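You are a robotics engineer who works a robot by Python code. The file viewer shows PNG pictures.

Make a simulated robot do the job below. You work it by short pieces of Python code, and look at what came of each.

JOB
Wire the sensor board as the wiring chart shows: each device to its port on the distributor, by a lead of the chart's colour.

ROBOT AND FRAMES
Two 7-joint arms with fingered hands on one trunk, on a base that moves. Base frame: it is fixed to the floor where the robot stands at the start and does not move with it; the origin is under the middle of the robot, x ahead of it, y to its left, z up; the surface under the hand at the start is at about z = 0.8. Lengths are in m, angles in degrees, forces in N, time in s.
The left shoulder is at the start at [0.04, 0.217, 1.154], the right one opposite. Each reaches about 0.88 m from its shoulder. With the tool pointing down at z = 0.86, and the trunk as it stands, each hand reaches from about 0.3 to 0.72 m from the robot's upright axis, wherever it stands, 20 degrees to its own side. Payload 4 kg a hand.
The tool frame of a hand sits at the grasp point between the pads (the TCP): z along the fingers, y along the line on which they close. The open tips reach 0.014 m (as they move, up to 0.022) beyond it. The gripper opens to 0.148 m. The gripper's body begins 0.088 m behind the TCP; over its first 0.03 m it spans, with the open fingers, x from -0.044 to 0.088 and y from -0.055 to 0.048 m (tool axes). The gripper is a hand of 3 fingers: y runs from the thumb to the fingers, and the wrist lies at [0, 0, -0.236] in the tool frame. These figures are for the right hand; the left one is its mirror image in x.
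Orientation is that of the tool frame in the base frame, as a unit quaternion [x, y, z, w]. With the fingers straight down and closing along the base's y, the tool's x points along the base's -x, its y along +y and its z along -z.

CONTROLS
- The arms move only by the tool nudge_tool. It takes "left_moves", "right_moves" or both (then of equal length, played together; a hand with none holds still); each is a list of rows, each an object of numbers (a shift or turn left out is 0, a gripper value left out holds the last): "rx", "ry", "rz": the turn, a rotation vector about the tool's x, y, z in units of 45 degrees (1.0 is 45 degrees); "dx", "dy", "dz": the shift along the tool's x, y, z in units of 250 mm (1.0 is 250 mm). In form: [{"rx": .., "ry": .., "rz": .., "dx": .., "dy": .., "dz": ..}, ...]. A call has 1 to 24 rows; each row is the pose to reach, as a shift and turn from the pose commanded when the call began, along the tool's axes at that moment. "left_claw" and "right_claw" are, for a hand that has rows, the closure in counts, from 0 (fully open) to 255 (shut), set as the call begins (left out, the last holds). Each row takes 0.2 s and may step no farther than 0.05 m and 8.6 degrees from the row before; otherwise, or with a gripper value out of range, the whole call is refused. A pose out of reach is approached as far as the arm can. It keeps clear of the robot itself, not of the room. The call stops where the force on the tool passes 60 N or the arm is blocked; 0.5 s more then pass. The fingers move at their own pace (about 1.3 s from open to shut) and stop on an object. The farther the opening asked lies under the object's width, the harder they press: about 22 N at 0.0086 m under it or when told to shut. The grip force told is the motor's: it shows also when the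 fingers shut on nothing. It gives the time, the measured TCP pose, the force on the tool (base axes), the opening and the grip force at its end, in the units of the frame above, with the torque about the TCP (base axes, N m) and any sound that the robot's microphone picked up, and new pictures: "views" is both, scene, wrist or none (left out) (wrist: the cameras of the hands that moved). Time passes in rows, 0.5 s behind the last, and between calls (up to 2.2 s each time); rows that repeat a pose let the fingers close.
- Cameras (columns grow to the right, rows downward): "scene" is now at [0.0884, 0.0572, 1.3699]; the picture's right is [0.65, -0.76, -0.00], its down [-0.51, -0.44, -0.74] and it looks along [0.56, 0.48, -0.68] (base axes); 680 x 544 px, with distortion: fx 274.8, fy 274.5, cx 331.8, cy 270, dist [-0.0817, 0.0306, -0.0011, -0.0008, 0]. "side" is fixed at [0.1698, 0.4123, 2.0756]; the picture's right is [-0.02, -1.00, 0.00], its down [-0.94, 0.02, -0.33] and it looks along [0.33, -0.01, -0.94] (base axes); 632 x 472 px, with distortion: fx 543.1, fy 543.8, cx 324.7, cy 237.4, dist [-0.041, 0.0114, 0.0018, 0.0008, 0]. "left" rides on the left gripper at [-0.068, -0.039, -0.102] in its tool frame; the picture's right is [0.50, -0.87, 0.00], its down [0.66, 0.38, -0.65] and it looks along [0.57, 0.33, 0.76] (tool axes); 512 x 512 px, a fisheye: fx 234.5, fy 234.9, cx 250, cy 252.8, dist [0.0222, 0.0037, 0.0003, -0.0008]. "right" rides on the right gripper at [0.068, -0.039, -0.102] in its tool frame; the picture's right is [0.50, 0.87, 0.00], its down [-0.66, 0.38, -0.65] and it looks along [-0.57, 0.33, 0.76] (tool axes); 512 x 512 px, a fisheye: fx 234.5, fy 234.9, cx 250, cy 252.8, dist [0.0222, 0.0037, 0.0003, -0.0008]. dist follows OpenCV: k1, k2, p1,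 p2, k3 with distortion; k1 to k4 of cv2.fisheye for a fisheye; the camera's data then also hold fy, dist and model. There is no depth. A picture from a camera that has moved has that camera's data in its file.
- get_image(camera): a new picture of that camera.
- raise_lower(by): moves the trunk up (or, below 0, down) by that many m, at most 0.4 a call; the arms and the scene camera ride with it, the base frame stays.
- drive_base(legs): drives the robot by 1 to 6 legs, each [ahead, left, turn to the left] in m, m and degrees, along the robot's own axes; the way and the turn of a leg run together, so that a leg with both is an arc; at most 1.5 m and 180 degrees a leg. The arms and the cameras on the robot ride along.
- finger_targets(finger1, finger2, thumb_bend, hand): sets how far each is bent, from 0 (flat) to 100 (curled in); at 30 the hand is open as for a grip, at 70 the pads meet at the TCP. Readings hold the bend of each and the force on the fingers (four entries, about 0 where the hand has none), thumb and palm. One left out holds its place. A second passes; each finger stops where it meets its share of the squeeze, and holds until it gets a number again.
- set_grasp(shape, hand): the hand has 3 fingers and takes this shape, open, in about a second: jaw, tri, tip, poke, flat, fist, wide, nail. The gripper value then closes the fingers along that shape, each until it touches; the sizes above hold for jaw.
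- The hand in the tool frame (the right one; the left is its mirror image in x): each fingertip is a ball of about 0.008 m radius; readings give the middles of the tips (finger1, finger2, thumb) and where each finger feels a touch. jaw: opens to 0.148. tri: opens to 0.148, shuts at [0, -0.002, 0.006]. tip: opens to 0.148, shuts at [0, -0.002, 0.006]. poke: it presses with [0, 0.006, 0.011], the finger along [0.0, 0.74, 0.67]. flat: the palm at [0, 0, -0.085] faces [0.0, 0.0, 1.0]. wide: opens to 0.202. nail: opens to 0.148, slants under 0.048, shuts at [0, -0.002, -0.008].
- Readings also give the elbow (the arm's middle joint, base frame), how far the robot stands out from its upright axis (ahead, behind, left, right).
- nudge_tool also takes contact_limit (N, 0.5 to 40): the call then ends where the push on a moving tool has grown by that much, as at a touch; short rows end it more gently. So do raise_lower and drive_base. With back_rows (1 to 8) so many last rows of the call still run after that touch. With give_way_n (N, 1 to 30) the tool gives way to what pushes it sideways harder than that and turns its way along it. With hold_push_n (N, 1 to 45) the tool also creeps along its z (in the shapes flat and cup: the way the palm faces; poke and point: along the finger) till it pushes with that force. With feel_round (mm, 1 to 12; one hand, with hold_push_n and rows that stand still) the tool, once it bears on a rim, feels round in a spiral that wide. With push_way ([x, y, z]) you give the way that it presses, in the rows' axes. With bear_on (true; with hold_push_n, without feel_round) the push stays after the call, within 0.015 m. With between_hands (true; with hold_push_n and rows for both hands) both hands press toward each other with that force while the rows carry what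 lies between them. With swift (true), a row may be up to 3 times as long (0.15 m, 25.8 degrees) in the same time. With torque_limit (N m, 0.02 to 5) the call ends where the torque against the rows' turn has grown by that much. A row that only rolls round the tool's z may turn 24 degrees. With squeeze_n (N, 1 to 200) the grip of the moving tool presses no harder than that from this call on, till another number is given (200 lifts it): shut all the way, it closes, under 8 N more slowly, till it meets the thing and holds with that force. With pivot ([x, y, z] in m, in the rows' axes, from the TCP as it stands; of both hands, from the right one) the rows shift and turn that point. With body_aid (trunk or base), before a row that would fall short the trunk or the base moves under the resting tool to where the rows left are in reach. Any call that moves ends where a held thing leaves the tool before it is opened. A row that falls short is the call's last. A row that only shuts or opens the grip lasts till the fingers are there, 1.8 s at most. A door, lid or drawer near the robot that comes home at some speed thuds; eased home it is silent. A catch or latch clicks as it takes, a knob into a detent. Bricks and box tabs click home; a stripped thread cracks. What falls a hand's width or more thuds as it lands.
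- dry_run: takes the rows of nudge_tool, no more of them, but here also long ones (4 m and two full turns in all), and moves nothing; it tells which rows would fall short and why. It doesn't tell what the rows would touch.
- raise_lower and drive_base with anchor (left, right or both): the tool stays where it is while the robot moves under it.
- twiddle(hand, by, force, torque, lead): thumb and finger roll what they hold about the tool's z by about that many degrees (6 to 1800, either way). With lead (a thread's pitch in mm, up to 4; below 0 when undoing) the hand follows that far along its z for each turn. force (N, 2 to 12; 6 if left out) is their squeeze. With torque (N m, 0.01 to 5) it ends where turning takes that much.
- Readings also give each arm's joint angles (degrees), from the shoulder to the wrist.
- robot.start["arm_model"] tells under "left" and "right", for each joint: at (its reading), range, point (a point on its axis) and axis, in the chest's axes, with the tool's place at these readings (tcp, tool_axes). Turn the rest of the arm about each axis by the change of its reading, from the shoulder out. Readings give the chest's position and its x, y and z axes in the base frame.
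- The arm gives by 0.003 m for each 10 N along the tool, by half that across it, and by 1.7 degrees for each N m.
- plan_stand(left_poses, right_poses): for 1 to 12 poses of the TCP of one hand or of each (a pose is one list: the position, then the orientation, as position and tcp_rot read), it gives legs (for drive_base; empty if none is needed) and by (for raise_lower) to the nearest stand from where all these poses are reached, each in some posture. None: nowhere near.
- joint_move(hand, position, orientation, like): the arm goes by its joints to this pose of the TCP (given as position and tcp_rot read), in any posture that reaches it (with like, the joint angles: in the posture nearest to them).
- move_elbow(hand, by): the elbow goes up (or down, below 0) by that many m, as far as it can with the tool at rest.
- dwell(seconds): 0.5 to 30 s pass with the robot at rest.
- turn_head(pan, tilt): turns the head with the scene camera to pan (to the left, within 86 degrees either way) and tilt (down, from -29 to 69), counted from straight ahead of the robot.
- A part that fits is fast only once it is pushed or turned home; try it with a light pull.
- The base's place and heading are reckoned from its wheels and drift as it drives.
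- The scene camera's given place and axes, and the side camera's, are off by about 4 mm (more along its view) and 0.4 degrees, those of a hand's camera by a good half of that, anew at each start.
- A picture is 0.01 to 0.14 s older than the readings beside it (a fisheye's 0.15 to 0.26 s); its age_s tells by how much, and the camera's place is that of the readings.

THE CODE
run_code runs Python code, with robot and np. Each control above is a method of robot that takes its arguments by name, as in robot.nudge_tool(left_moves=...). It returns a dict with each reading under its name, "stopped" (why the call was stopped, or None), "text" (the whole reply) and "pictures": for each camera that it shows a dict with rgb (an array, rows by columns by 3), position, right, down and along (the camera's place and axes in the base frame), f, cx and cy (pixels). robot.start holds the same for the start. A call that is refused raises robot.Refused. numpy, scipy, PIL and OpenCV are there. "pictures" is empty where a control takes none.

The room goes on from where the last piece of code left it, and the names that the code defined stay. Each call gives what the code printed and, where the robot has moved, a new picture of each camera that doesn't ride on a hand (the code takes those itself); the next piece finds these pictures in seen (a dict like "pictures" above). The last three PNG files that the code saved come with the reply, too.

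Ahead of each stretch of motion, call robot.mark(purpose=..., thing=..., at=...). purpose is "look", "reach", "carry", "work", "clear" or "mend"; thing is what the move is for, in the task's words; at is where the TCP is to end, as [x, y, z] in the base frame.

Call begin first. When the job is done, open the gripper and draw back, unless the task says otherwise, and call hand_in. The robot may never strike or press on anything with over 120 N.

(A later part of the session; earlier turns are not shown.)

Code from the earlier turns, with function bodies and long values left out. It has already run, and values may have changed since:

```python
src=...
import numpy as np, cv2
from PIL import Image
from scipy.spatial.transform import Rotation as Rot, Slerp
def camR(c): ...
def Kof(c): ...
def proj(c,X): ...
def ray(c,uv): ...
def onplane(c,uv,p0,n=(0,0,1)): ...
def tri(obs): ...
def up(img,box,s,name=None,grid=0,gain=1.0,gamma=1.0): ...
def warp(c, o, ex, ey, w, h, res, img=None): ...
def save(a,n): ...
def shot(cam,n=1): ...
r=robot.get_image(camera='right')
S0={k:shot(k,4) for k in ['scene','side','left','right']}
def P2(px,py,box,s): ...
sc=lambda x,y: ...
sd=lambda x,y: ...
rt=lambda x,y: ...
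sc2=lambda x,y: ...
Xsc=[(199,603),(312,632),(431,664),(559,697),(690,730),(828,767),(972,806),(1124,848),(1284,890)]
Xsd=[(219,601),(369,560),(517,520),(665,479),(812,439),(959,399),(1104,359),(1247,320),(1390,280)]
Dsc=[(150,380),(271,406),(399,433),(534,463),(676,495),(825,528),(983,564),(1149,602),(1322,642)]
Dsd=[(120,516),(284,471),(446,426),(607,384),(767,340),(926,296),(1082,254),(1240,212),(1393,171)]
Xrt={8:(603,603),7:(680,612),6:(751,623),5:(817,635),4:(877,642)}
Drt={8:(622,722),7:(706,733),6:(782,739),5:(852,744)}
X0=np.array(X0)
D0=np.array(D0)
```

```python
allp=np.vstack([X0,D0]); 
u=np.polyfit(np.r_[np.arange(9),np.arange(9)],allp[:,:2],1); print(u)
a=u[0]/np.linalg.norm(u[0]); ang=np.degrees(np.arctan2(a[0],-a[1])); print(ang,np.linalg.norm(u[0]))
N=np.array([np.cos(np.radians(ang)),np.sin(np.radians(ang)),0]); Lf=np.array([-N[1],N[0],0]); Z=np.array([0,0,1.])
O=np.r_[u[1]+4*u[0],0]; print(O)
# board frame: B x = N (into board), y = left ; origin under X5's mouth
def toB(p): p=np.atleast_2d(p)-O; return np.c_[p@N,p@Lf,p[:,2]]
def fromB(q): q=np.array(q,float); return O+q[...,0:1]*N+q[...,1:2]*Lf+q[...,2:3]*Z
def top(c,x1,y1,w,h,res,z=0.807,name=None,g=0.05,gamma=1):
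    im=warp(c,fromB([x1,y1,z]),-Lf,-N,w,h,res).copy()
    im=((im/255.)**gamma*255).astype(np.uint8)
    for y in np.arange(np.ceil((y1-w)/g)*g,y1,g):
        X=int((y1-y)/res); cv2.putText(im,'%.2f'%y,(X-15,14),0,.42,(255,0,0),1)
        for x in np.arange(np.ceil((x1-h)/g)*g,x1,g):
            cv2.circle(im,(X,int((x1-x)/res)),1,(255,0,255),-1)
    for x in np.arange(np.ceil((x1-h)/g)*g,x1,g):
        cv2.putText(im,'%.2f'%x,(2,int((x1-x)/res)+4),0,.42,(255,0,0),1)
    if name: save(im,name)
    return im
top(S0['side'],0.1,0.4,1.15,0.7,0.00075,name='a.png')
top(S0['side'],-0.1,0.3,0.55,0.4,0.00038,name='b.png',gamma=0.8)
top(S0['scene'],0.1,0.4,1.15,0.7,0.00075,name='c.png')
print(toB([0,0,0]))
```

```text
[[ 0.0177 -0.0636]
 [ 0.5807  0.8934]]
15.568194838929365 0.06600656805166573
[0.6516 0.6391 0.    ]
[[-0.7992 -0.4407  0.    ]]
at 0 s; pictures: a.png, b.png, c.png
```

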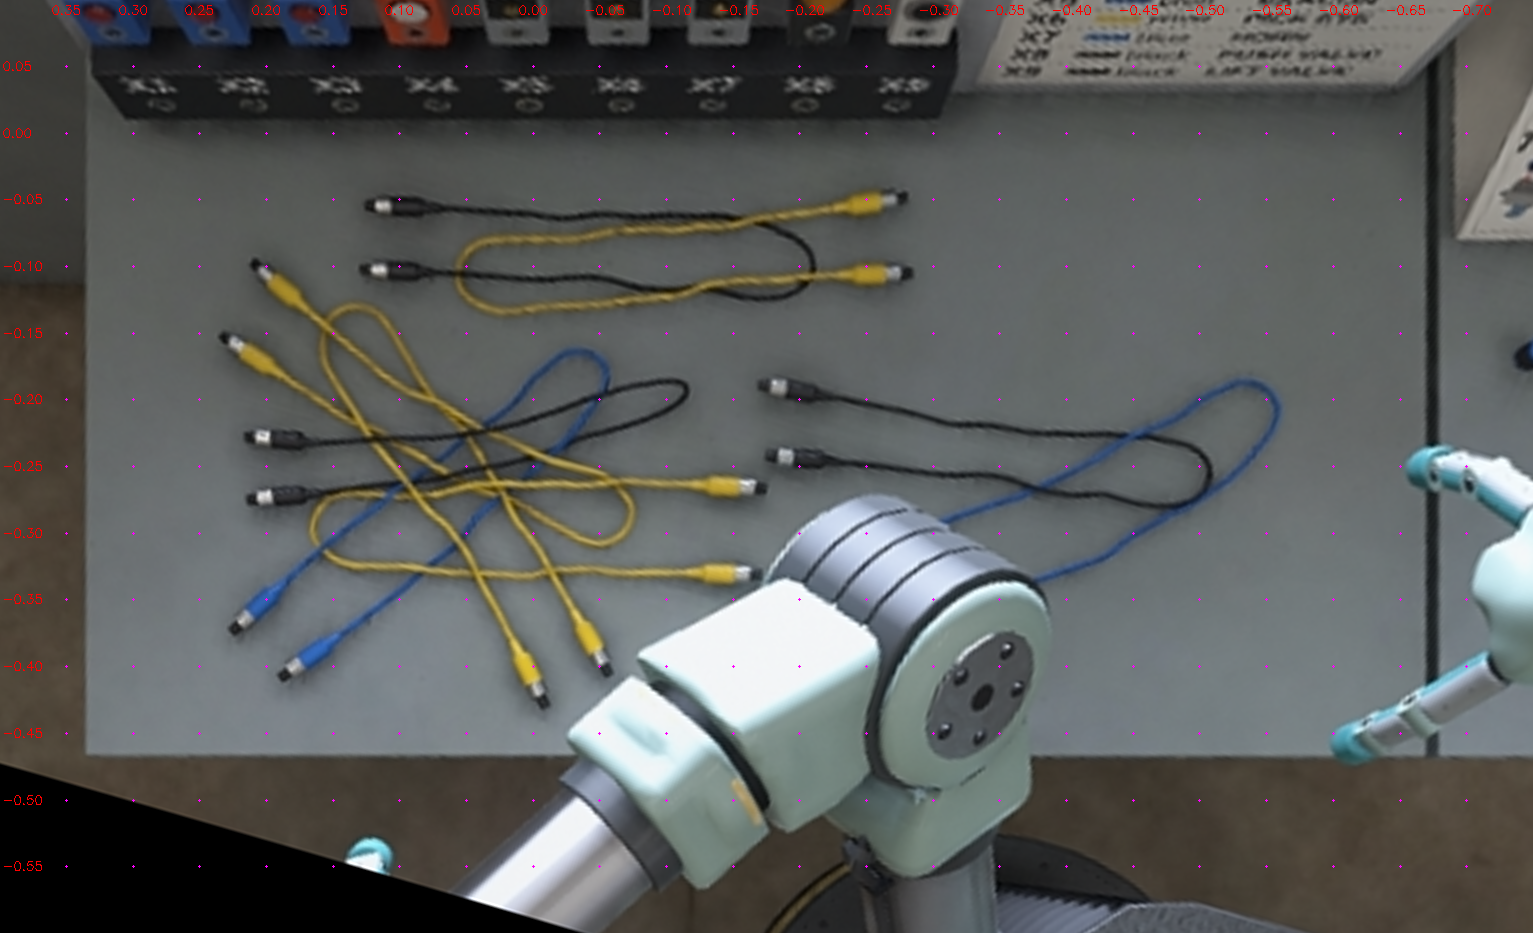

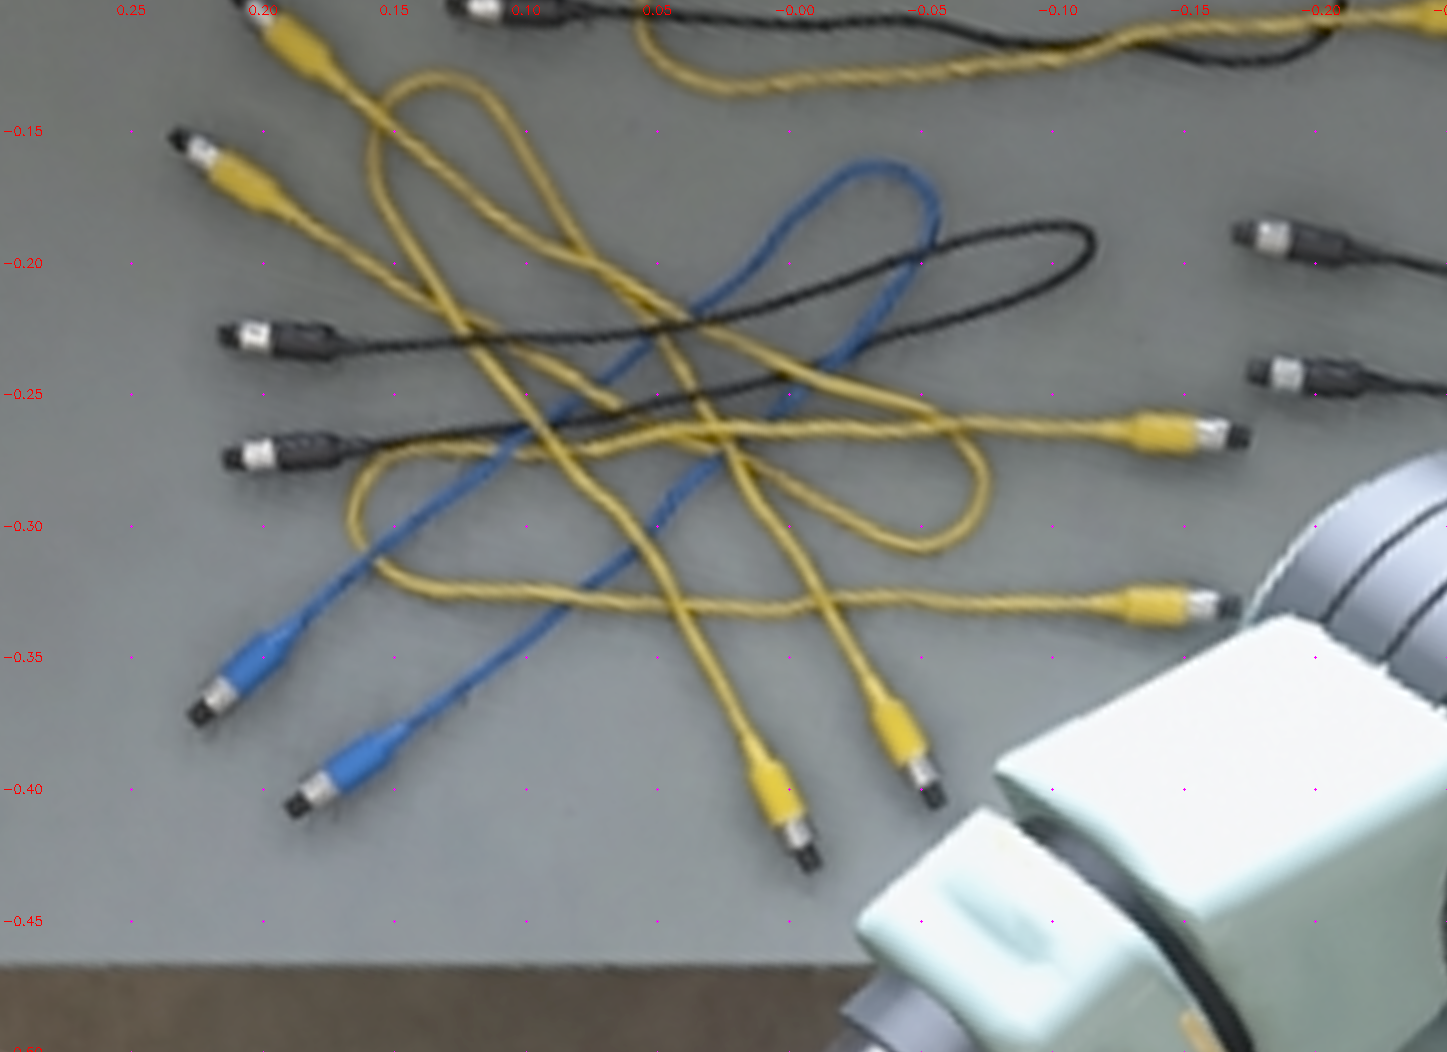

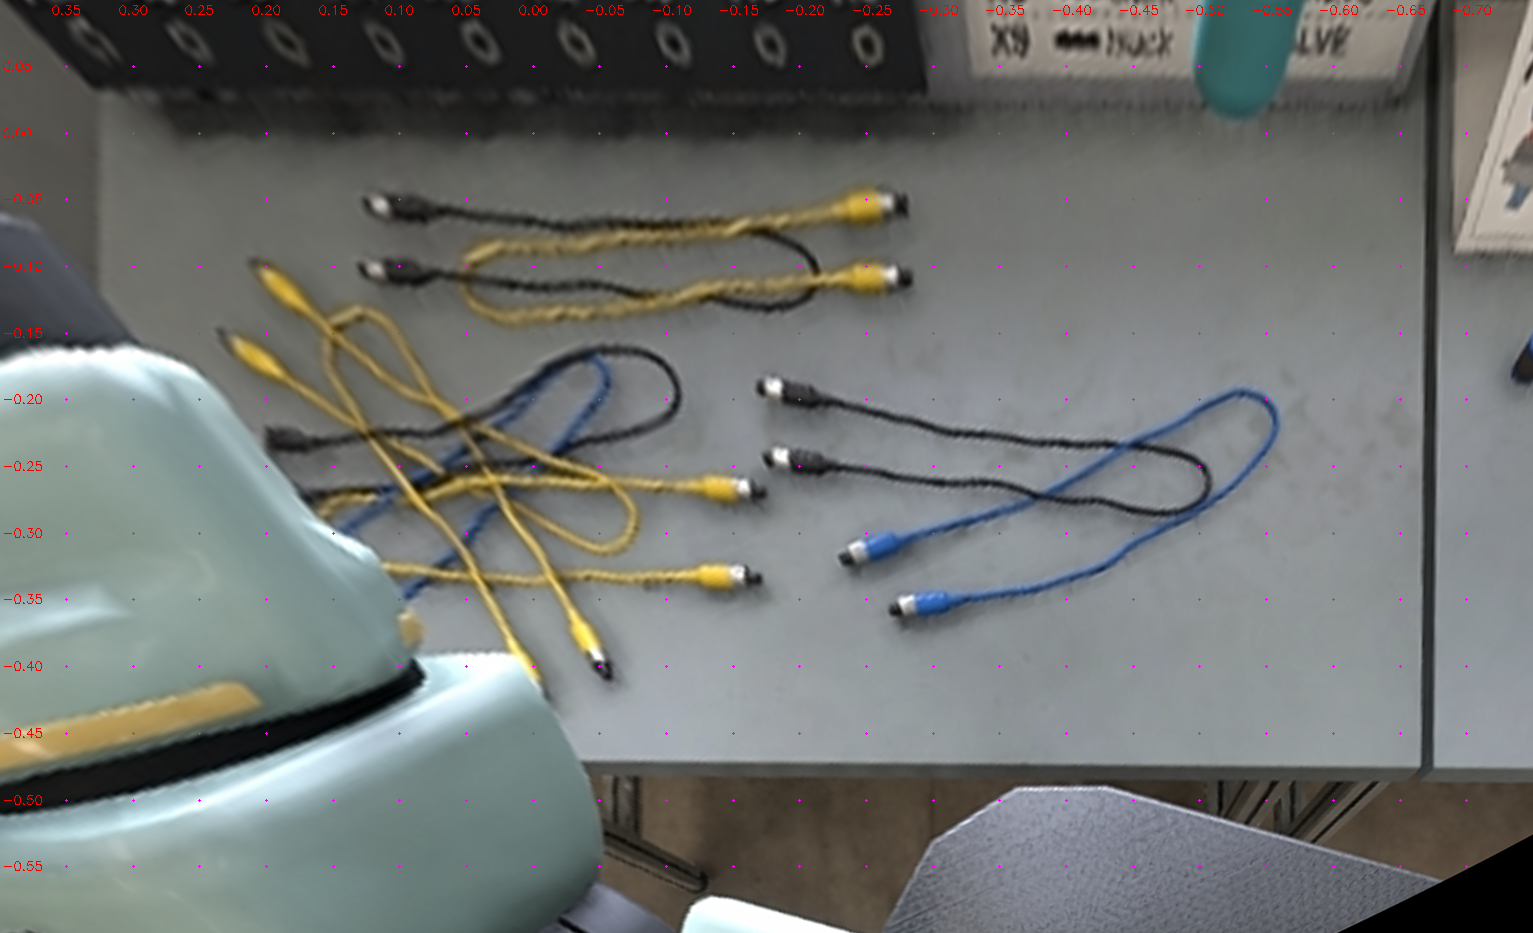

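```python
import time
st=robot.start
def pose(r,h): return np.array(r[h+'_position'],float),Rot.from_quat(r[h+'_tcp_rot']).as_matrix()
pR,RR=pose(st,'right')
c=S0['right']
up(c['rgb'],(0,120,512,512),3,'a.png',grid=20)
up(S0['scene']['rgb'],(440,0,680,320),3.5,'b.png',grid=20)
up(S0['side']['rgb'],(490,180,632,360),6,'c.png',grid=10)
# finger1 (tool +x,+y... ) radial planes
for name,az,pts in [('fA',30,[(397,183),(412.5,236.5)]),('fB',-90,[(106,184),(90,238)])]:
    er=np.array([np.cos(np.radians(az)),np.sin(np.radians(az)),0]); n=np.array([-er[1],er[0],0])
    camt=(c['position']-pR)@RR; sg=np.sign(camt@n)
    for uv,hw in zip(pts,[0.008,0.0095]):
        X=onplane(c,uv,pR+RR@(n*sg*hw),RR@n)[0]; Xt=(X-pR)@RR
        print(name,Xt,Xt@er)
print(proj(c,pR+np.array(st['right_fingertips'])@RR.T))
```

```text
fA [ 0.07    0.0311 -0.0188] 0.07615336046680782
fA [ 0.0606  0.024  -0.051 ] 0.06453003087144618
fB [ 0.008  -0.0759 -0.0194] 0.0759114042595026
fB [ 0.0095 -0.0648 -0.0517] 0.06479920372764593
[[385.8453 170.3593]
 [251.4003 314.7886]
 [116.5959 171.1556]]
at 0 s; pictures: a.png, b.png, c.png
```

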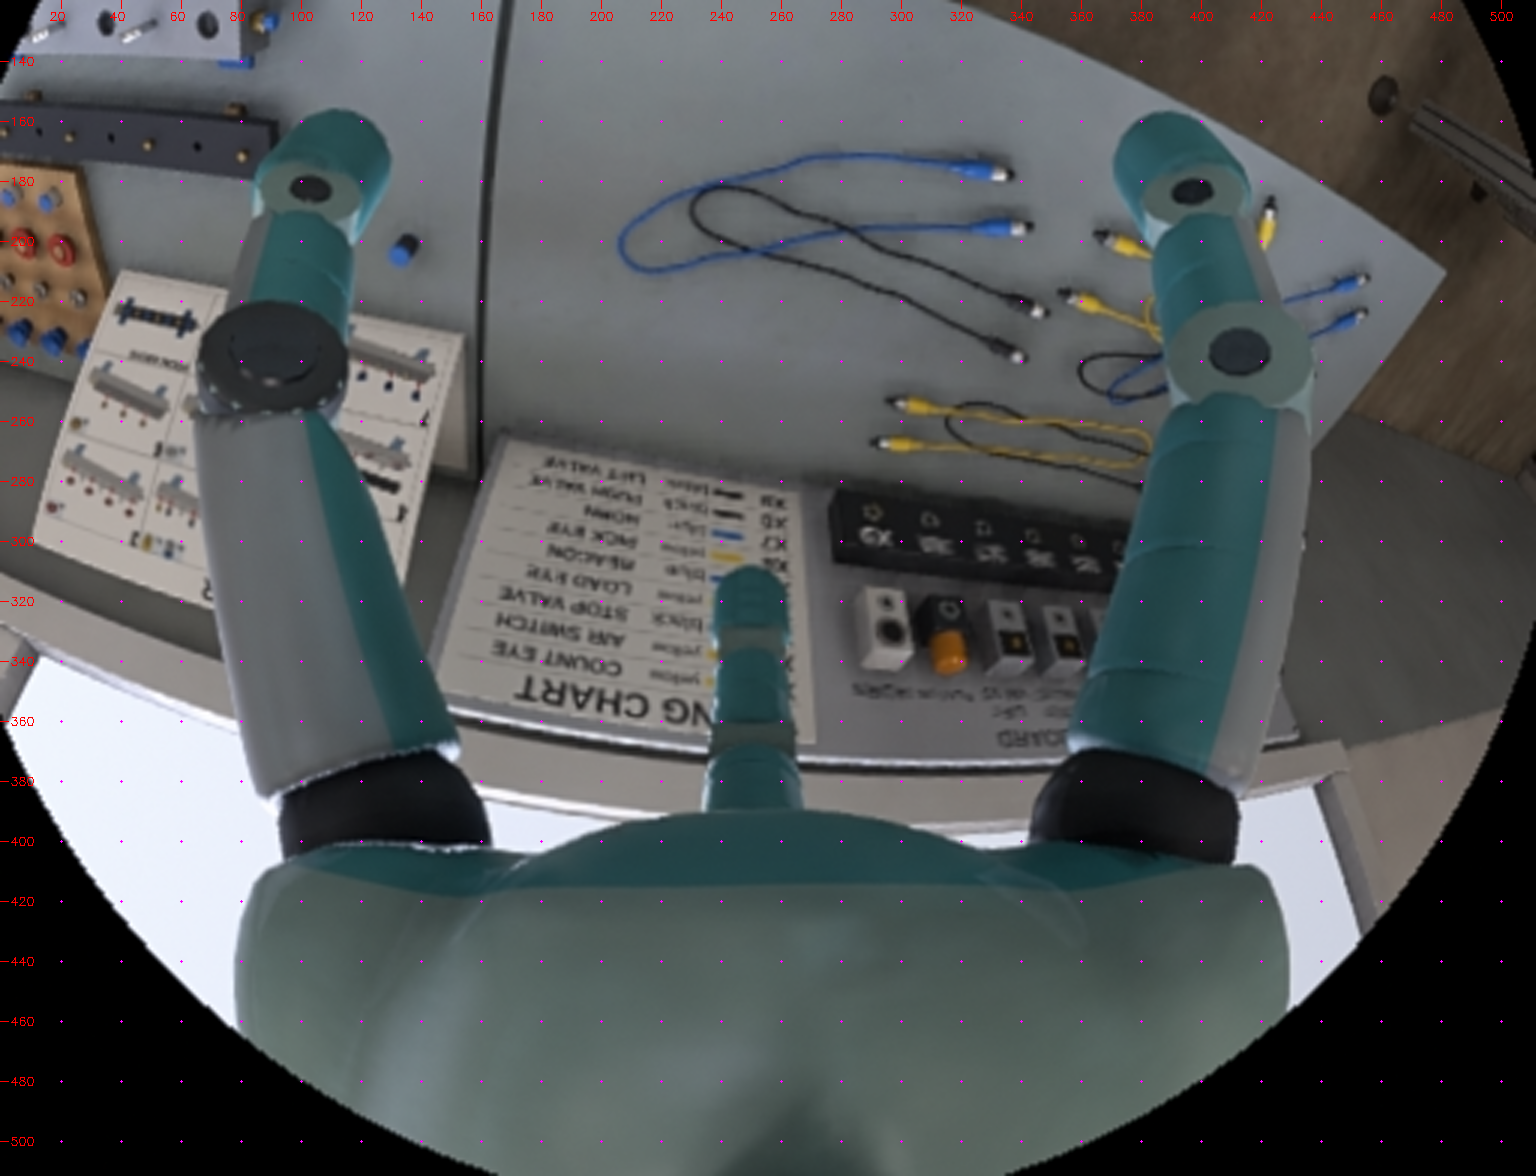

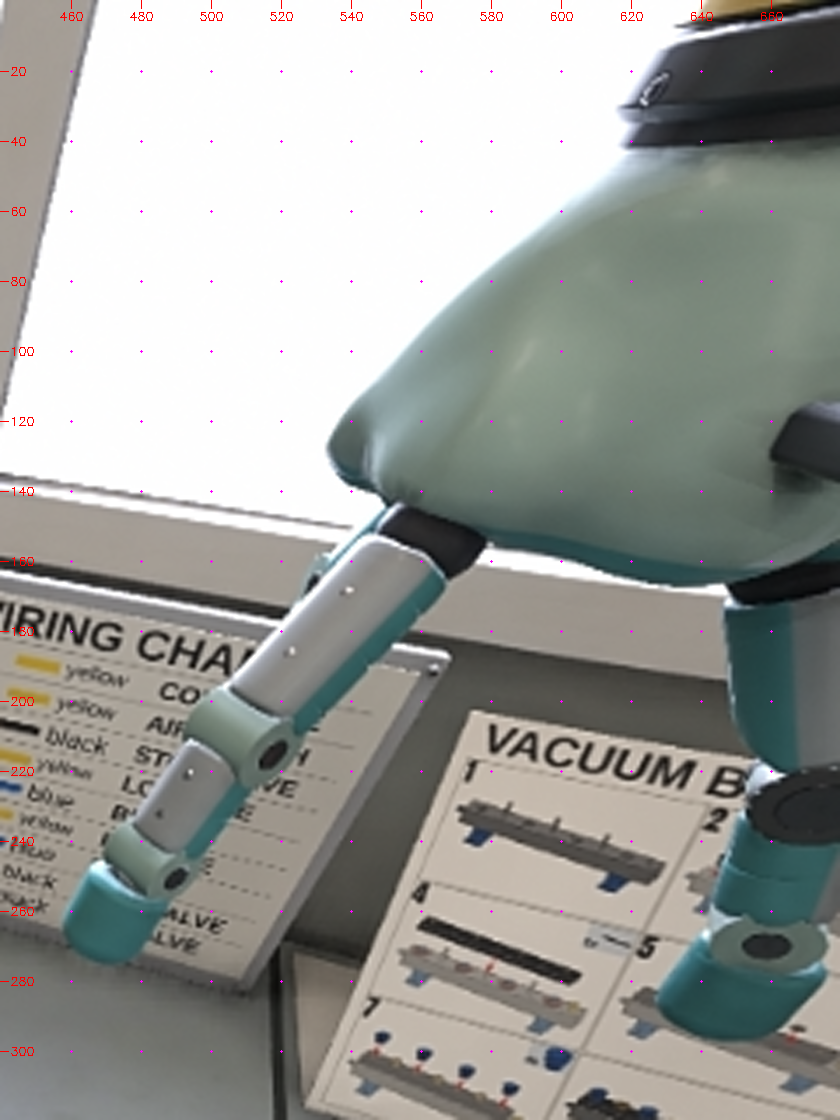

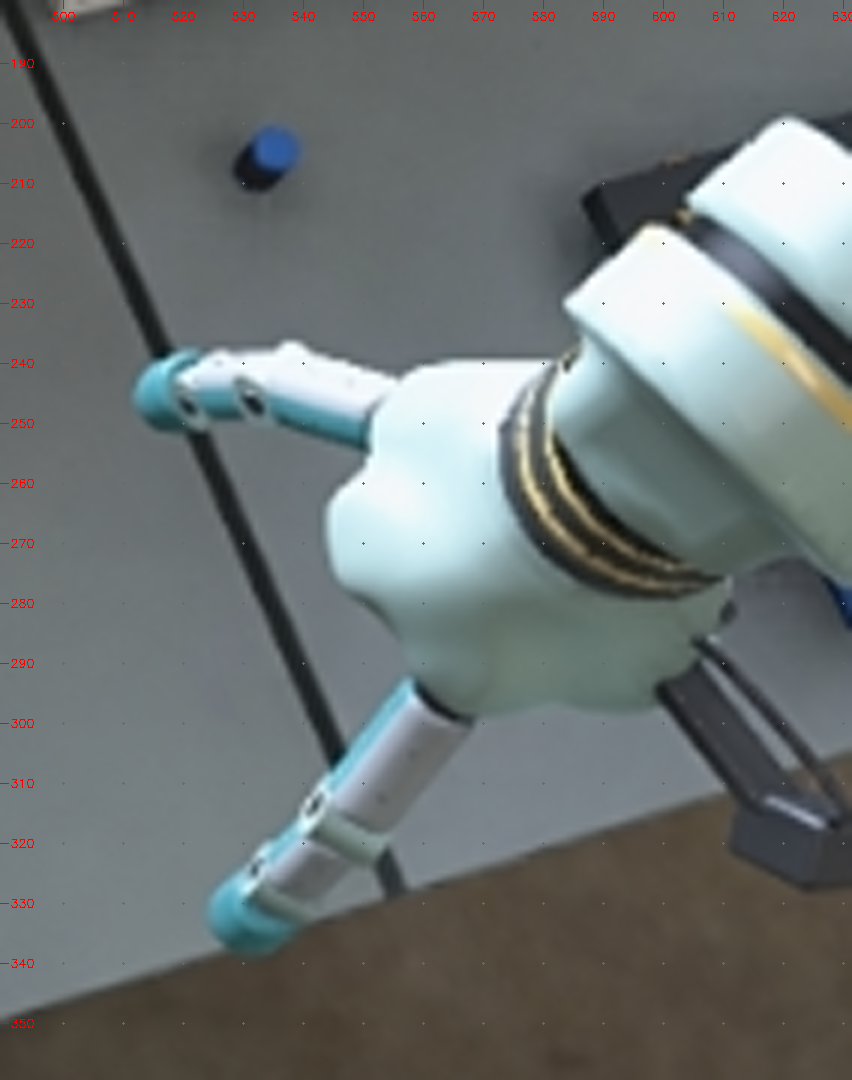

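```python
up(S0['scene']['rgb'],(180,330,680,544),3,'a.png',grid=20,gamma=0.7)
up(S0['left']['rgb'],(0,0,512,330),3,'b.png',grid=20,gamma=0.7)
up(S0['right']['rgb'],(150,0,512,200),4,'c.png',grid=20,gamma=0.7)
```

```text
at 0 s; pictures: a.png, b.png, c.png
```

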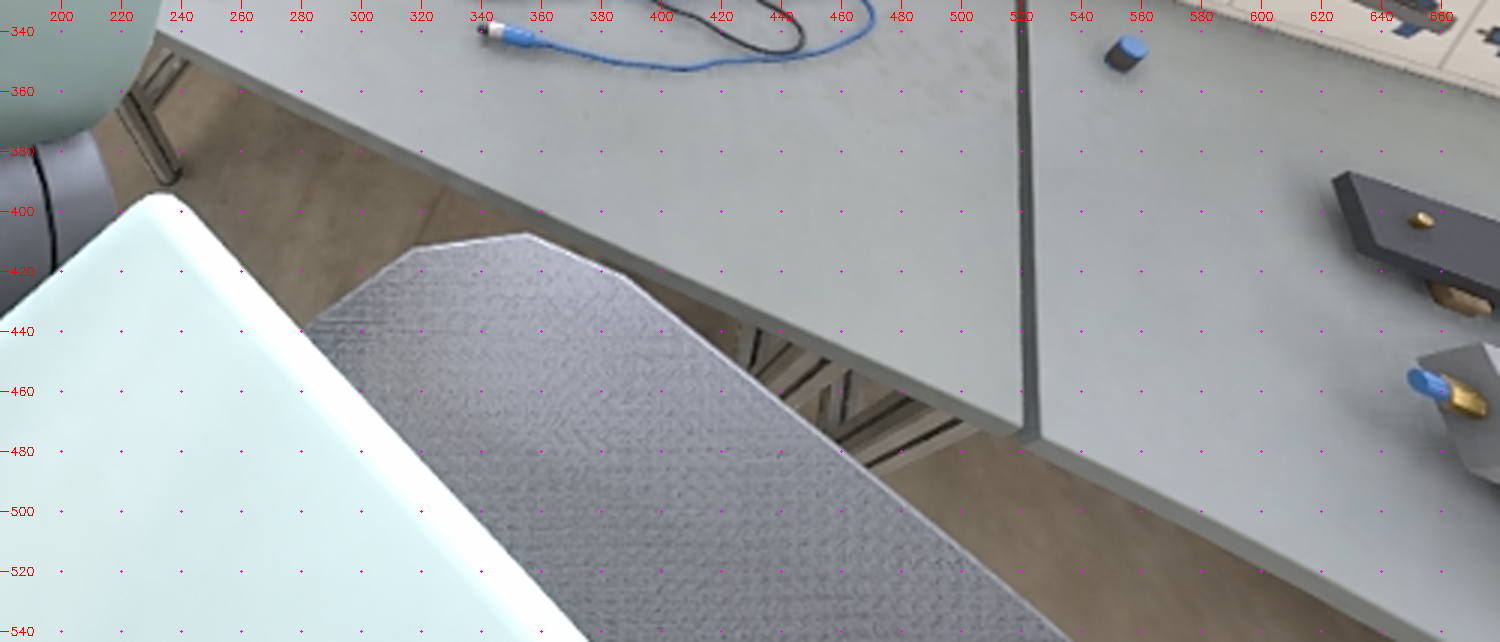

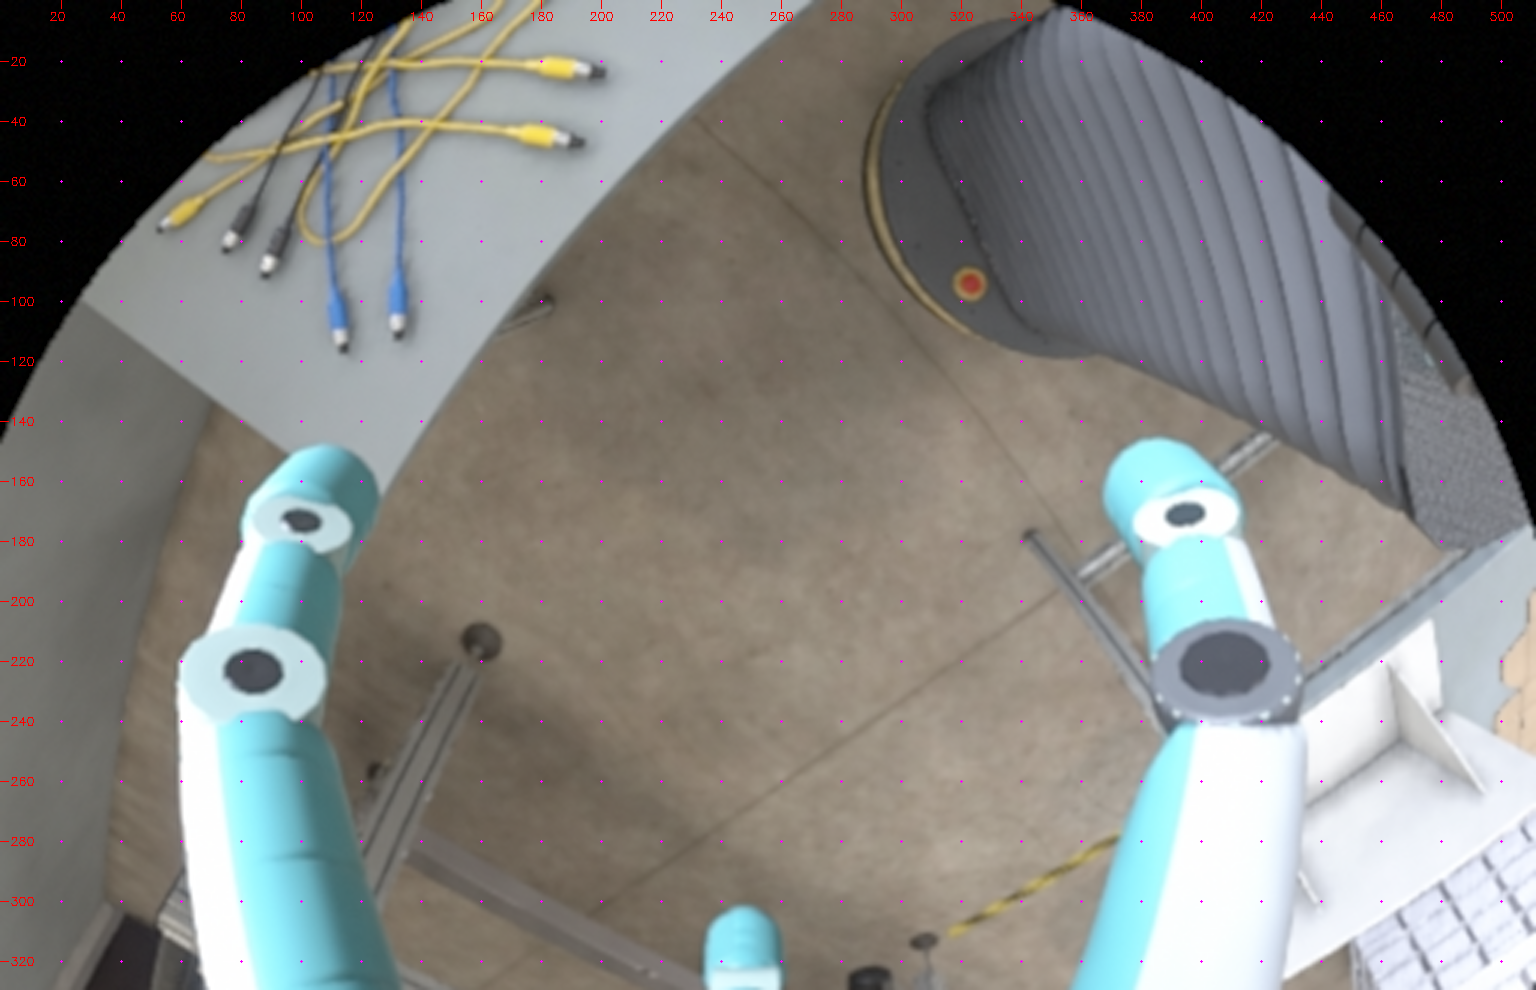

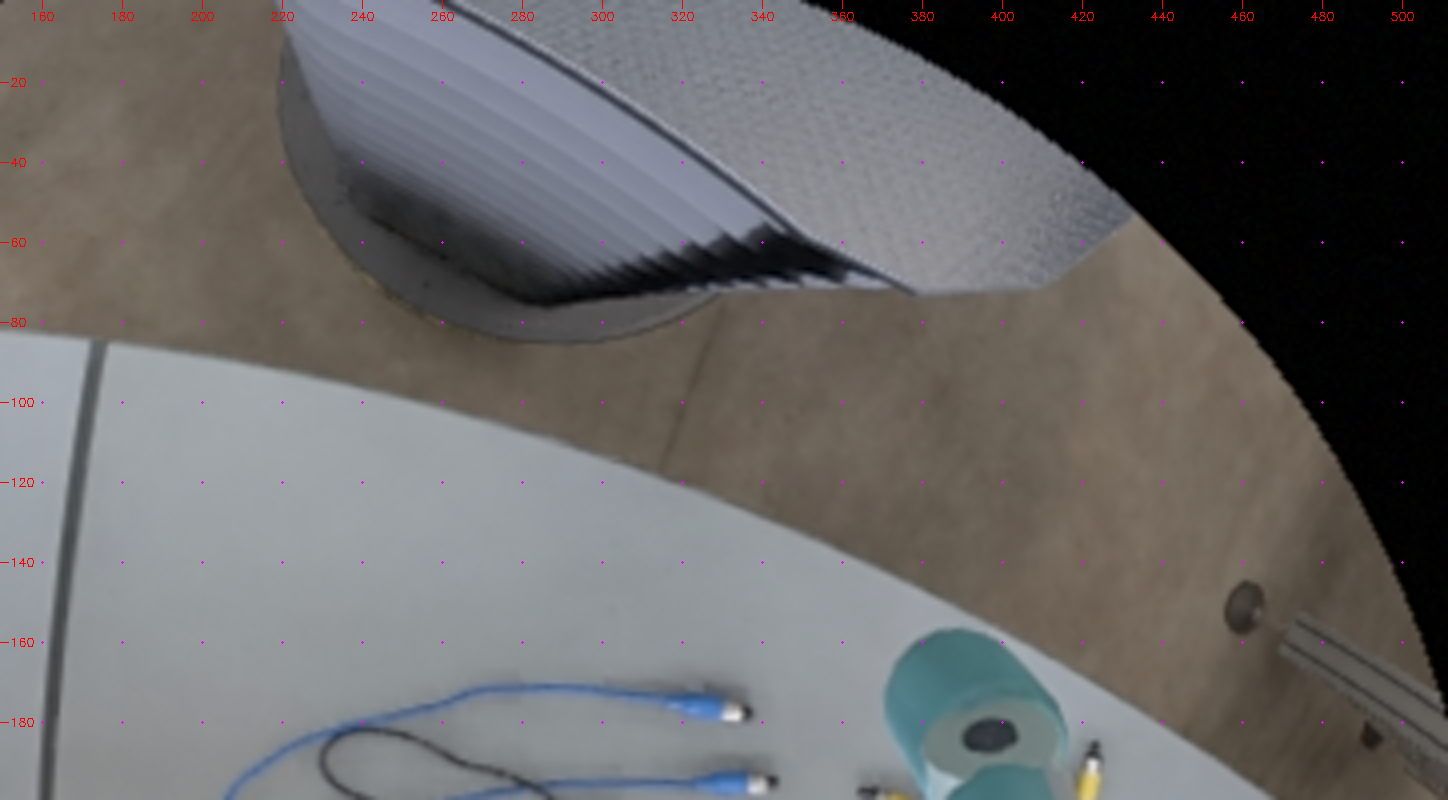

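```python
a=lambda x,y:P2(x,y,(180,330),3); c_=lambda x,y:P2(x,y,(150,0),4); b_=lambda x,y:P2(x,y,(0,0),3)
print(tri([(S0['scene'],a(527,234)),(S0['right'],c_(1047,288))]))
print(tri([(S0['scene'],a(624,275)),(S0['right'],c_(915,293))]))
for p,z in [((527,234),0.8),((624,275),0.8)]: print(onplane(S0['scene'],a(*p),z))
print('leg',toB(onplane(S0['right'],c_(1244,607),0.0)),toB(onplane(S0['left'],b_(546,303),0.0)),toB(onplane(S0['scene'],a(168,178),0.0)))
print('other legs',toB(onplane(S0['left'],b_(482,641),0.0)),toB(onplane(S0['left'],b_(1030,536),0.0)),toB(onplane(S0['left'],b_(923,941),0.0)),toB(onplane(S0['left'],b_(378,770),0.0)))
im=warp(S0['left'],fromB([0.3,1.2,0]),-Lf,-N,2.4,2.4,0.0025); save(im,'a.png')
im=warp(S0['left'],fromB([0.3,1.2,0.8]),-Lf,-N,2.4,2.4,0.0025); save(im,'b.png')
print(toB(st['left_position']),toB(st['left_elbow']))
```

```text
(array([0.1918, 0.12  , 1.0735]), [0.010176754619918267, 0.01017675461991844])
(array([0.2125, 0.0932, 1.0544]), [0.016516122207207034, 0.016516122207207017])
[[0.2783 0.1596 0.8   ]]
[[0.2981 0.0954 0.8   ]]
leg [[-0.6818  0.9668  0.    ]] [[-0.3524  0.2883  0.    ]] [[-0.3699  0.2885  0.    ]]
other legs [[-0.6791  0.9813  0.    ]] [[-1.3604 -0.0541  0.    ]] [[-2.3695  0.9763  0.    ]] [[-0.6565  1.5639  0.    ]]
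[[-0.6178  0.0321  1.2402]] [[-0.4565 -0.1848  1.418 ]]
at 0 s; pictures: a.png, b.png
```

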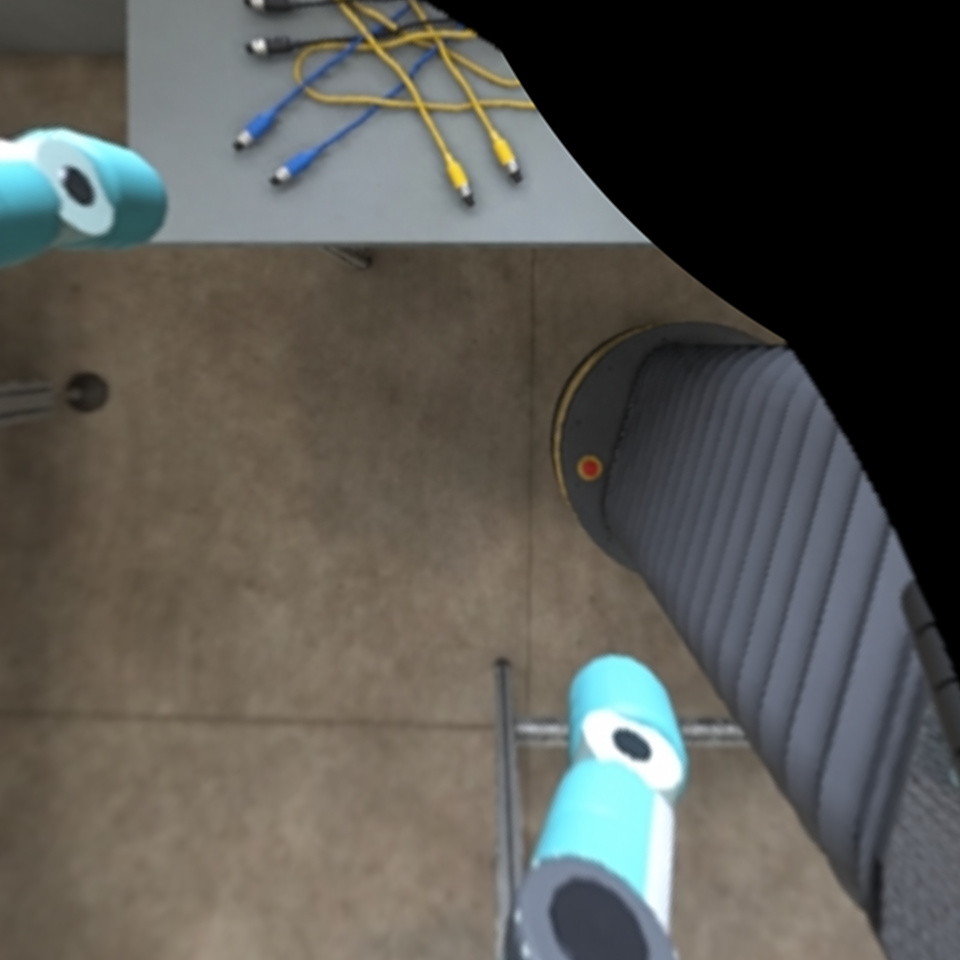

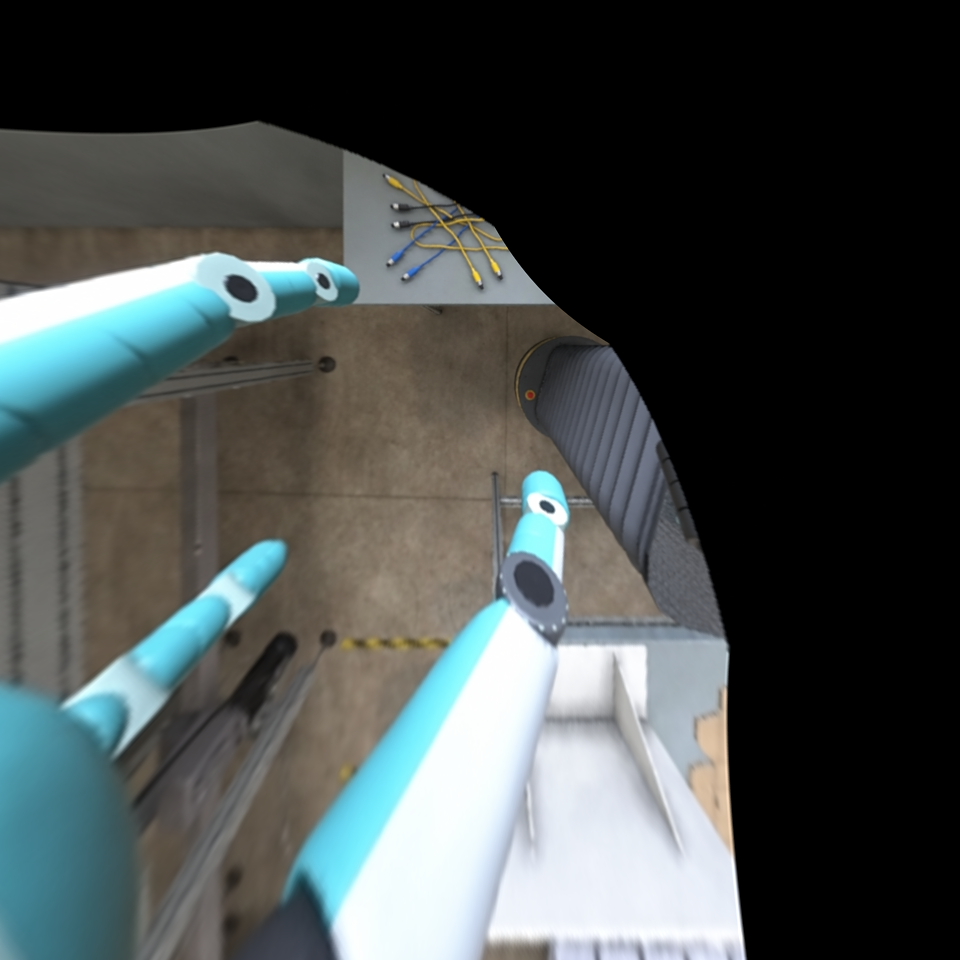

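```python
print(tri([(S0['scene'],a(415,247)),(S0['right'],c_(1047,288))]))
for z in [0.7,0.8,0.85,0.9,0.95,1.0]:
    print(z,onplane(S0['scene'],[a(624,275),a(1070,640),a(305,328)],z)[:,:2].ravel(),onplane(S0['right'],[c_(915,293),c_(600,95),c_(1135,213)],z)[:,:2].ravel(),onplane(S0['side'],[(500,398),(600,397)],z)[:,:2].ravel())
src2=r'''
AM=robot.start['arm_model']
def rotm(a,t):
    a=a/np.linalg.norm(a); K=np.array([[0,-a[2],a[1]],[a[2],0,-a[0]],[-a[1],a[0],0]])
    return np.eye(3)+np.sin(t)*K+(1-np.cos(t))*K@K
class Arm:
    def __init__(s,h):
        m=AM[h]; s.q0=np.radians(m['at']); s.lim=np.radians(m['range']); s.pt=np.array(m['point']); s.ax=np.array(m['axis']); s.ax/=np.linalg.norm(s.ax,axis=1)[:,None]
        s.p=np.array(m['tcp']); s.R=Rot.from_matrix(np.array(m['tool_axes']).T).as_matrix()
    def fk(s,q):
        R=np.eye(3);t=np.zeros(3);P=[];A=[]
        for i in range(7):
            P.append(R@s.pt[i]+t);A.append(R@s.ax[i])
            Ri=rotm(s.ax[i],q[i]-s.q0[i]); t=t+R@(s.pt[i]-Ri@s.pt[i]); R=R@Ri
        return R@s.p+t,R@s.R,np.array(P),np.array(A)
    def ik(s,p,R,q,it=60,k=0.05,qref=None):
        q=np.array(q,float); mid=s.lim.mean(1); hr=(s.lim[:,1]-s.lim[:,0])/2
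        for i in range(it):
            pp,RR,P,A=s.fk(q)
            e=np.r_[p-pp,0.3*Rot.from_matrix(R@RR.T).as_rotvec()]
            J=np.vstack([np.cross(A,pp-P).T,0.3*A.T])
            Ji=J.T@np.linalg.inv(J@J.T+1e-4*np.eye(6))
            g=-((q-mid)/hr)**5*4 if qref is None else (qref-q)
            dq=Ji@e+(np.eye(7)-Ji@J)@g*(k if i<it-6 else 0)
            dq*=min(1,0.3/(np.abs(dq).max()+1e-9))
            q=np.clip(q+dq,s.lim[:,0]+0.02,s.lim[:,1]-0.02)
        pp,RR,P,A=s.fk(q)
        return q,np.linalg.norm(np.r_[p-pp,0.3*Rot.from_matrix(R@RR.T).as_rotvec()]),P
ARM={h:Arm(h) for h in ['left','right']}
'''
open('lib2.py','w').write(src2); exec(src2)
for h in ARM:
    p,R,Pp,A=ARM[h].fk(np.zeros(7)); print(h,p,'\n',R,'\n',Pp,'\n',A)
```

```text
(array([0.1708, 0.1525, 1.0256]), [0.0025887371218351082, 0.002588737121835268])
0.7 [ 0.3349  0.1021  0.3336 -0.21    0.151   0.2589] [ 0.0915  0.251   0.1169  0.0212 -0.0868  0.3426] [ 0.2339 -0.0174  0.2303 -0.2655]
0.8 [ 0.2981  0.0954  0.297  -0.1701  0.1416  0.2288] [ 0.1272  0.211   0.1485  0.0183 -0.0224  0.2878] [ 0.2292  0.0138  0.2259 -0.2162]
0.85 [ 0.2797  0.092   0.2787 -0.1501  0.137   0.2137] [0.145  0.191  0.1643 0.0169 0.0099 0.2604] [ 0.2269  0.0294  0.2237 -0.1916]
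0.9 [ 0.2613  0.0887  0.2604 -0.1302  0.1323  0.1987] [0.1629 0.171  0.1801 0.0154 0.0421 0.2331] [ 0.2245  0.045   0.2215 -0.1669]
0.95 [ 0.2429  0.0853  0.2421 -0.1103  0.1276  0.1836] [0.1807 0.151  0.1959 0.014  0.0743 0.2057] [ 0.2222  0.0607  0.2193 -0.1423]
1.0 [ 0.2245  0.082   0.2238 -0.0903  0.123   0.1686] [0.1986 0.131  0.2117 0.0125 0.1066 0.1783] [ 0.2199  0.0763  0.2171 -0.1177]
left [ 0.039   0.2162 -0.8773] 
 [[-0.      1.      0.0033]
 [ 1.      0.      0.0016]
 [ 0.0016  0.0033 -1.    ]] 
 [[ 0.0361  0.1446  0.0012]
 [ 0.0361  0.2147  0.0013]
 [ 0.0365  0.215  -0.1082]
 [ 0.0673  0.2154 -0.3638]
 [ 0.0375  0.2155 -0.4528]
 [ 0.0382  0.2158 -0.6417]
 [ 0.0383  0.2159 -0.6967]] 
 [[ 0.     -1.     -0.0016]
 [ 1.     -0.      0.0033]
 [-0.0034 -0.0017  1.    ]
 [ 0.     -1.     -0.0017]
 [-0.0034 -0.0016  1.    ]
 [-0.0017 -0.8667  0.4988]
 [-0.0033 -0.0016  1.    ]]
right [ 0.0391 -0.2172 -0.8782] 
 [[ 0.      1.      0.0034]
 [ 1.     -0.      0.0017]
 [ 0.0017  0.0034 -1.    ]] 
 [[ 0.0361 -0.1482  0.0007]
 [ 0.0361 -0.2184  0.0006]
 [ 0.0365 -0.2182 -0.109 ]
 [ 0.0673 -0.2179 -0.3646]
 [ 0.0375 -0.2177 -0.4536]
 [ 0.0382 -0.2174 -0.6425]
 [ 0.0385 -0.2174 -0.6975]] 
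 [[ 0.     -1.     -0.0016]
 [-1.     -0.     -0.0033]
 [ 0.0033  0.0016 -1.    ]
 [-0.0001 -1.     -0.0015]
 [ 0.0033  0.0015 -1.    ]
 [ 0.0016 -0.8651 -0.5016]
 [ 0.0034  0.0016 -1.    ]]
at 0 s; pictures: none, as the robot has not moved
```

```python
def handR(h,a,tilt=18,roll=0):
    a=np.array(a,float); a/=np.linalg.norm(a); l=np.cross(Z,a); l/=np.linalg.norm(l); u=np.cross(a,l); t=np.radians(tilt)
    z=-u*np.cos(t)+a*np.sin(t)
    y=l if h=='right' else -l
    R=np.c_[np.cross(y,z),y,z]
    return rotm(a,np.radians(roll)*(-1 if h=='right' else 1))@R
rng=np.random.default_rng(0)
def best(h,p,R,n=6,sg=1):
    A=ARM[h]; out=[]
    for i in range(n):
        q=rng.uniform(A.lim[:,0]*0.7,A.lim[:,1]*0.7); q[5]=sg*rng.uniform(1,2.2); q[0]=rng.uniform(0.3,1.8); q[1]=rng.uniform(0,1); q[3]=1.2
        q,e,Pp=A.ik(p,R,q,it=50)
        m=np.degrees(np.min(np.r_[q-A.lim[:,0],A.lim[:,1]-q]))
        if e<0.002 and q[5]*sg>0: out.append((m,np.round(np.degrees(q)).astype(int),Pp[3]))
    return max(out,key=lambda o:o[0]) if out else None
# board frame as world, chest at (xs,ys,zc)
ch=np.array([-0.716,0.0,1.153])
for h in ['right','left']:
  for y in [0.264,0.132,0,-0.132,-0.264]:
    for z in [0.857,0.967]:
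        b=best(h,np.array([-0.024,y,z+0.005])-ch,handR(h,[1,0,0]))
        print(h,y,z,None if b is None else (round(b[0]),b[1].tolist(),np.round(b[2]+ch,2)))
```

```text
right 0.264 0.857 None
right 0.264 0.967 None
right 0.132 0.857 None
right 0.132 0.967 None
right 0 0.857 (1, [65, -22, 2, 40, 129, 107, 71], array([-0.36, -0.08,  1.04]))
right 0 0.967 (20, [98, -3, -102, 41, -115, 90, 109], array([-0.32, -0.17,  1.2 ]))
right -0.132 0.857 (39, [88, 16, -101, 58, -121, 78, 113], array([-0.32, -0.29,  1.13]))
right -0.132 0.967 (39, [99, 16, -101, 59, -116, 88, 108], array([-0.32, -0.29,  1.2 ]))
right -0.264 0.857 (43, [89, 30, -104, 60, -114, 73, 103], array([-0.35, -0.37,  1.14]))
right -0.264 0.967 (46, [99, 30, -101, 61, -114, 86, 96], array([-0.35, -0.38,  1.2 ]))
left 0.264 0.857 (45, [88, 30, -102, 60, -115, 74, 102], array([-0.35,  0.37,  1.14]))
left 0.264 0.967 (47, [97, 31, -98, 61, -117, 88, 95], array([-0.35,  0.38,  1.19]))
left 0.132 0.857 (40, [87, 17, -99, 58, -122, 79, 113], array([-0.32,  0.29,  1.13]))
left 0.132 0.967 (40, [98, 17, -99, 59, -119, 89, 107], array([-0.32,  0.29,  1.2 ]))
left 0 0.857 (20, [87, -3, -103, 40, -117, 79, 114], array([-0.32,  0.17,  1.13]))
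left 0 0.967 (20, [98, -3, -102, 42, -114, 89, 109], array([-0.32,  0.17,  1.2 ]))
left -0.132 0.857 None
left -0.132 0.967 None
left -0.264 0.857 None
left -0.264 0.967 None
at 0 s; pictures: none, as the robot has not moved
```

```python
PL={'K1a':(-0.054,0.126,90),'K1b':(-0.102,0.130,90),'Y1a':(-0.048,-0.281,-80),'Y1b':(-0.105,-0.285,-88),'K2a':(-0.189,-0.170,80),'K2b':(-0.242,-0.175,85),
'B1a':(-0.320,-0.230,108),'B1b':(-0.358,-0.268,100),'Y2a':(-0.095,0.212,45),'Y2b':(-0.152,0.235,55),'K3a':(-0.228,0.217,85),'K3b':(-0.274,0.215,95),'B2a':(-0.375,0.227,133),'B2b':(-0.408,0.191,122),
'Y3a':(-0.266,-0.175,-92),'Y3b':(-0.331,-0.172,-90),'Y4a':(-0.406,-0.057,-150),'Y4b':(-0.431,-0.010,-157)}
for k,(x,y,yw) in PL.items():
    av=np.array([np.cos(np.radians(yw)),np.sin(np.radians(yw)),0]); p=np.array([x,y,0.815])-av*0.033
    s=k
    for h in ['right','left']:
        b=best(h,p-ch,handR(h,av),n=8)
        s+='  | '+h+' '+str(None if b is None else (round(b[0]),b[1].tolist(),np.round(b[2]+ch,2).tolist()))
    print(s)
```

```text
K1a  | right None  | left None
K1b  | right (14, [79, -9, -90, 30, -106, 83, 12], [-0.33, -0.13, 1.08])  | left (8, [88, -1, -119, 44, -112, 98, -164], [-0.32, 0.18, 1.13])
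Y1a  | right (13, [63, -10, 19, 40, 101, 118, 123], [-0.34, -0.17, 1.02])  | left None
Y1b  | right (7, [92, 19, -122, 62, -113, 90, -165], [-0.33, -0.31, 1.15])  | left None
K2a  | right (51, [77, 46, -91, 93, -111, 77, 34], [-0.41, -0.46, 1.09])  | left None
K2b  | right (40, [83, 51, -101, 104, -108, 70, 37], [-0.43, -0.48, 1.12])  | left None
B1a  | right (34, [69, 61, -84, 110, -113, 87, 3], [-0.49, -0.52, 1.08])  | left None
B1b  | right (26, [69, 71, -87, 118, -112, 80, 11], [-0.54, -0.55, 1.1])  | left None
Y2a  | right (4, [80, -19, -99, 35, -114, 72, 81], [-0.35, -0.07, 1.09])  | left (9, [80, 26, -94, 82, -147, 101, 163], [-0.34, 0.35, 1.09])
Y2b  | right (8, [80, -15, -99, 52, -119, 73, 85], [-0.34, -0.09, 1.09])  | left (9, [100, 24, -129, 94, -121, 77, -163], [-0.34, 0.34, 1.2])
K3a  | right (17, [79, -6, -97, 70, -116, 75, 60], [-0.33, -0.15, 1.08])  | left (25, [96, 23, -122, 99, -122, 92, -136], [-0.33, 0.33, 1.18])
K3b  | right (19, [79, -4, -97, 78, -117, 76, 56], [-0.33, -0.16, 1.08])  | left (28, [94, 25, -119, 105, -124, 97, -124], [-0.34, 0.35, 1.17])
B2a  | right (13, [78, -10, -97, 78, -111, 83, 20], [-0.33, -0.13, 1.08])  | left (28, [89, 35, -113, 116, -122, 102, -88], [-0.37, 0.4, 1.14])
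B2b  | right (21, [78, -2, -99, 98, -118, 79, 46], [-0.32, -0.17, 1.08])  | left (21, [90, 28, -115, 123, -123, 101, -84], [-0.34, 0.36, 1.14])
Y3a  | right (28, [95, 18, -119, 102, -122, 96, -124], [-0.33, -0.31, 1.17])  | left (26, [78, 3, -95, 85, -120, 77, 59], [-0.32, 0.2, 1.08])
Y3b  | right (28, [94, 20, -118, 116, -127, 99, -113], [-0.33, -0.32, 1.16])  | left (27, [79, 4, -99, 100, -126, 76, 78], [-0.32, 0.21, 1.08])
Y4a  | right (36, [84, 13, -104, 106, -116, 103, -60], [-0.32, -0.27, 1.11])  | left (37, [71, 14, -89, 106, -123, 99, 0], [-0.34, 0.27, 1.04])
Y4b  | right (31, [82, 8, -103, 106, -114, 100, -47], [-0.32, -0.24, 1.1])  | left (30, [83, 18, -105, 114, -109, 82, 2], [-0.33, 0.3, 1.11])
at 0 s; pictures: none, as the robot has not moved
```

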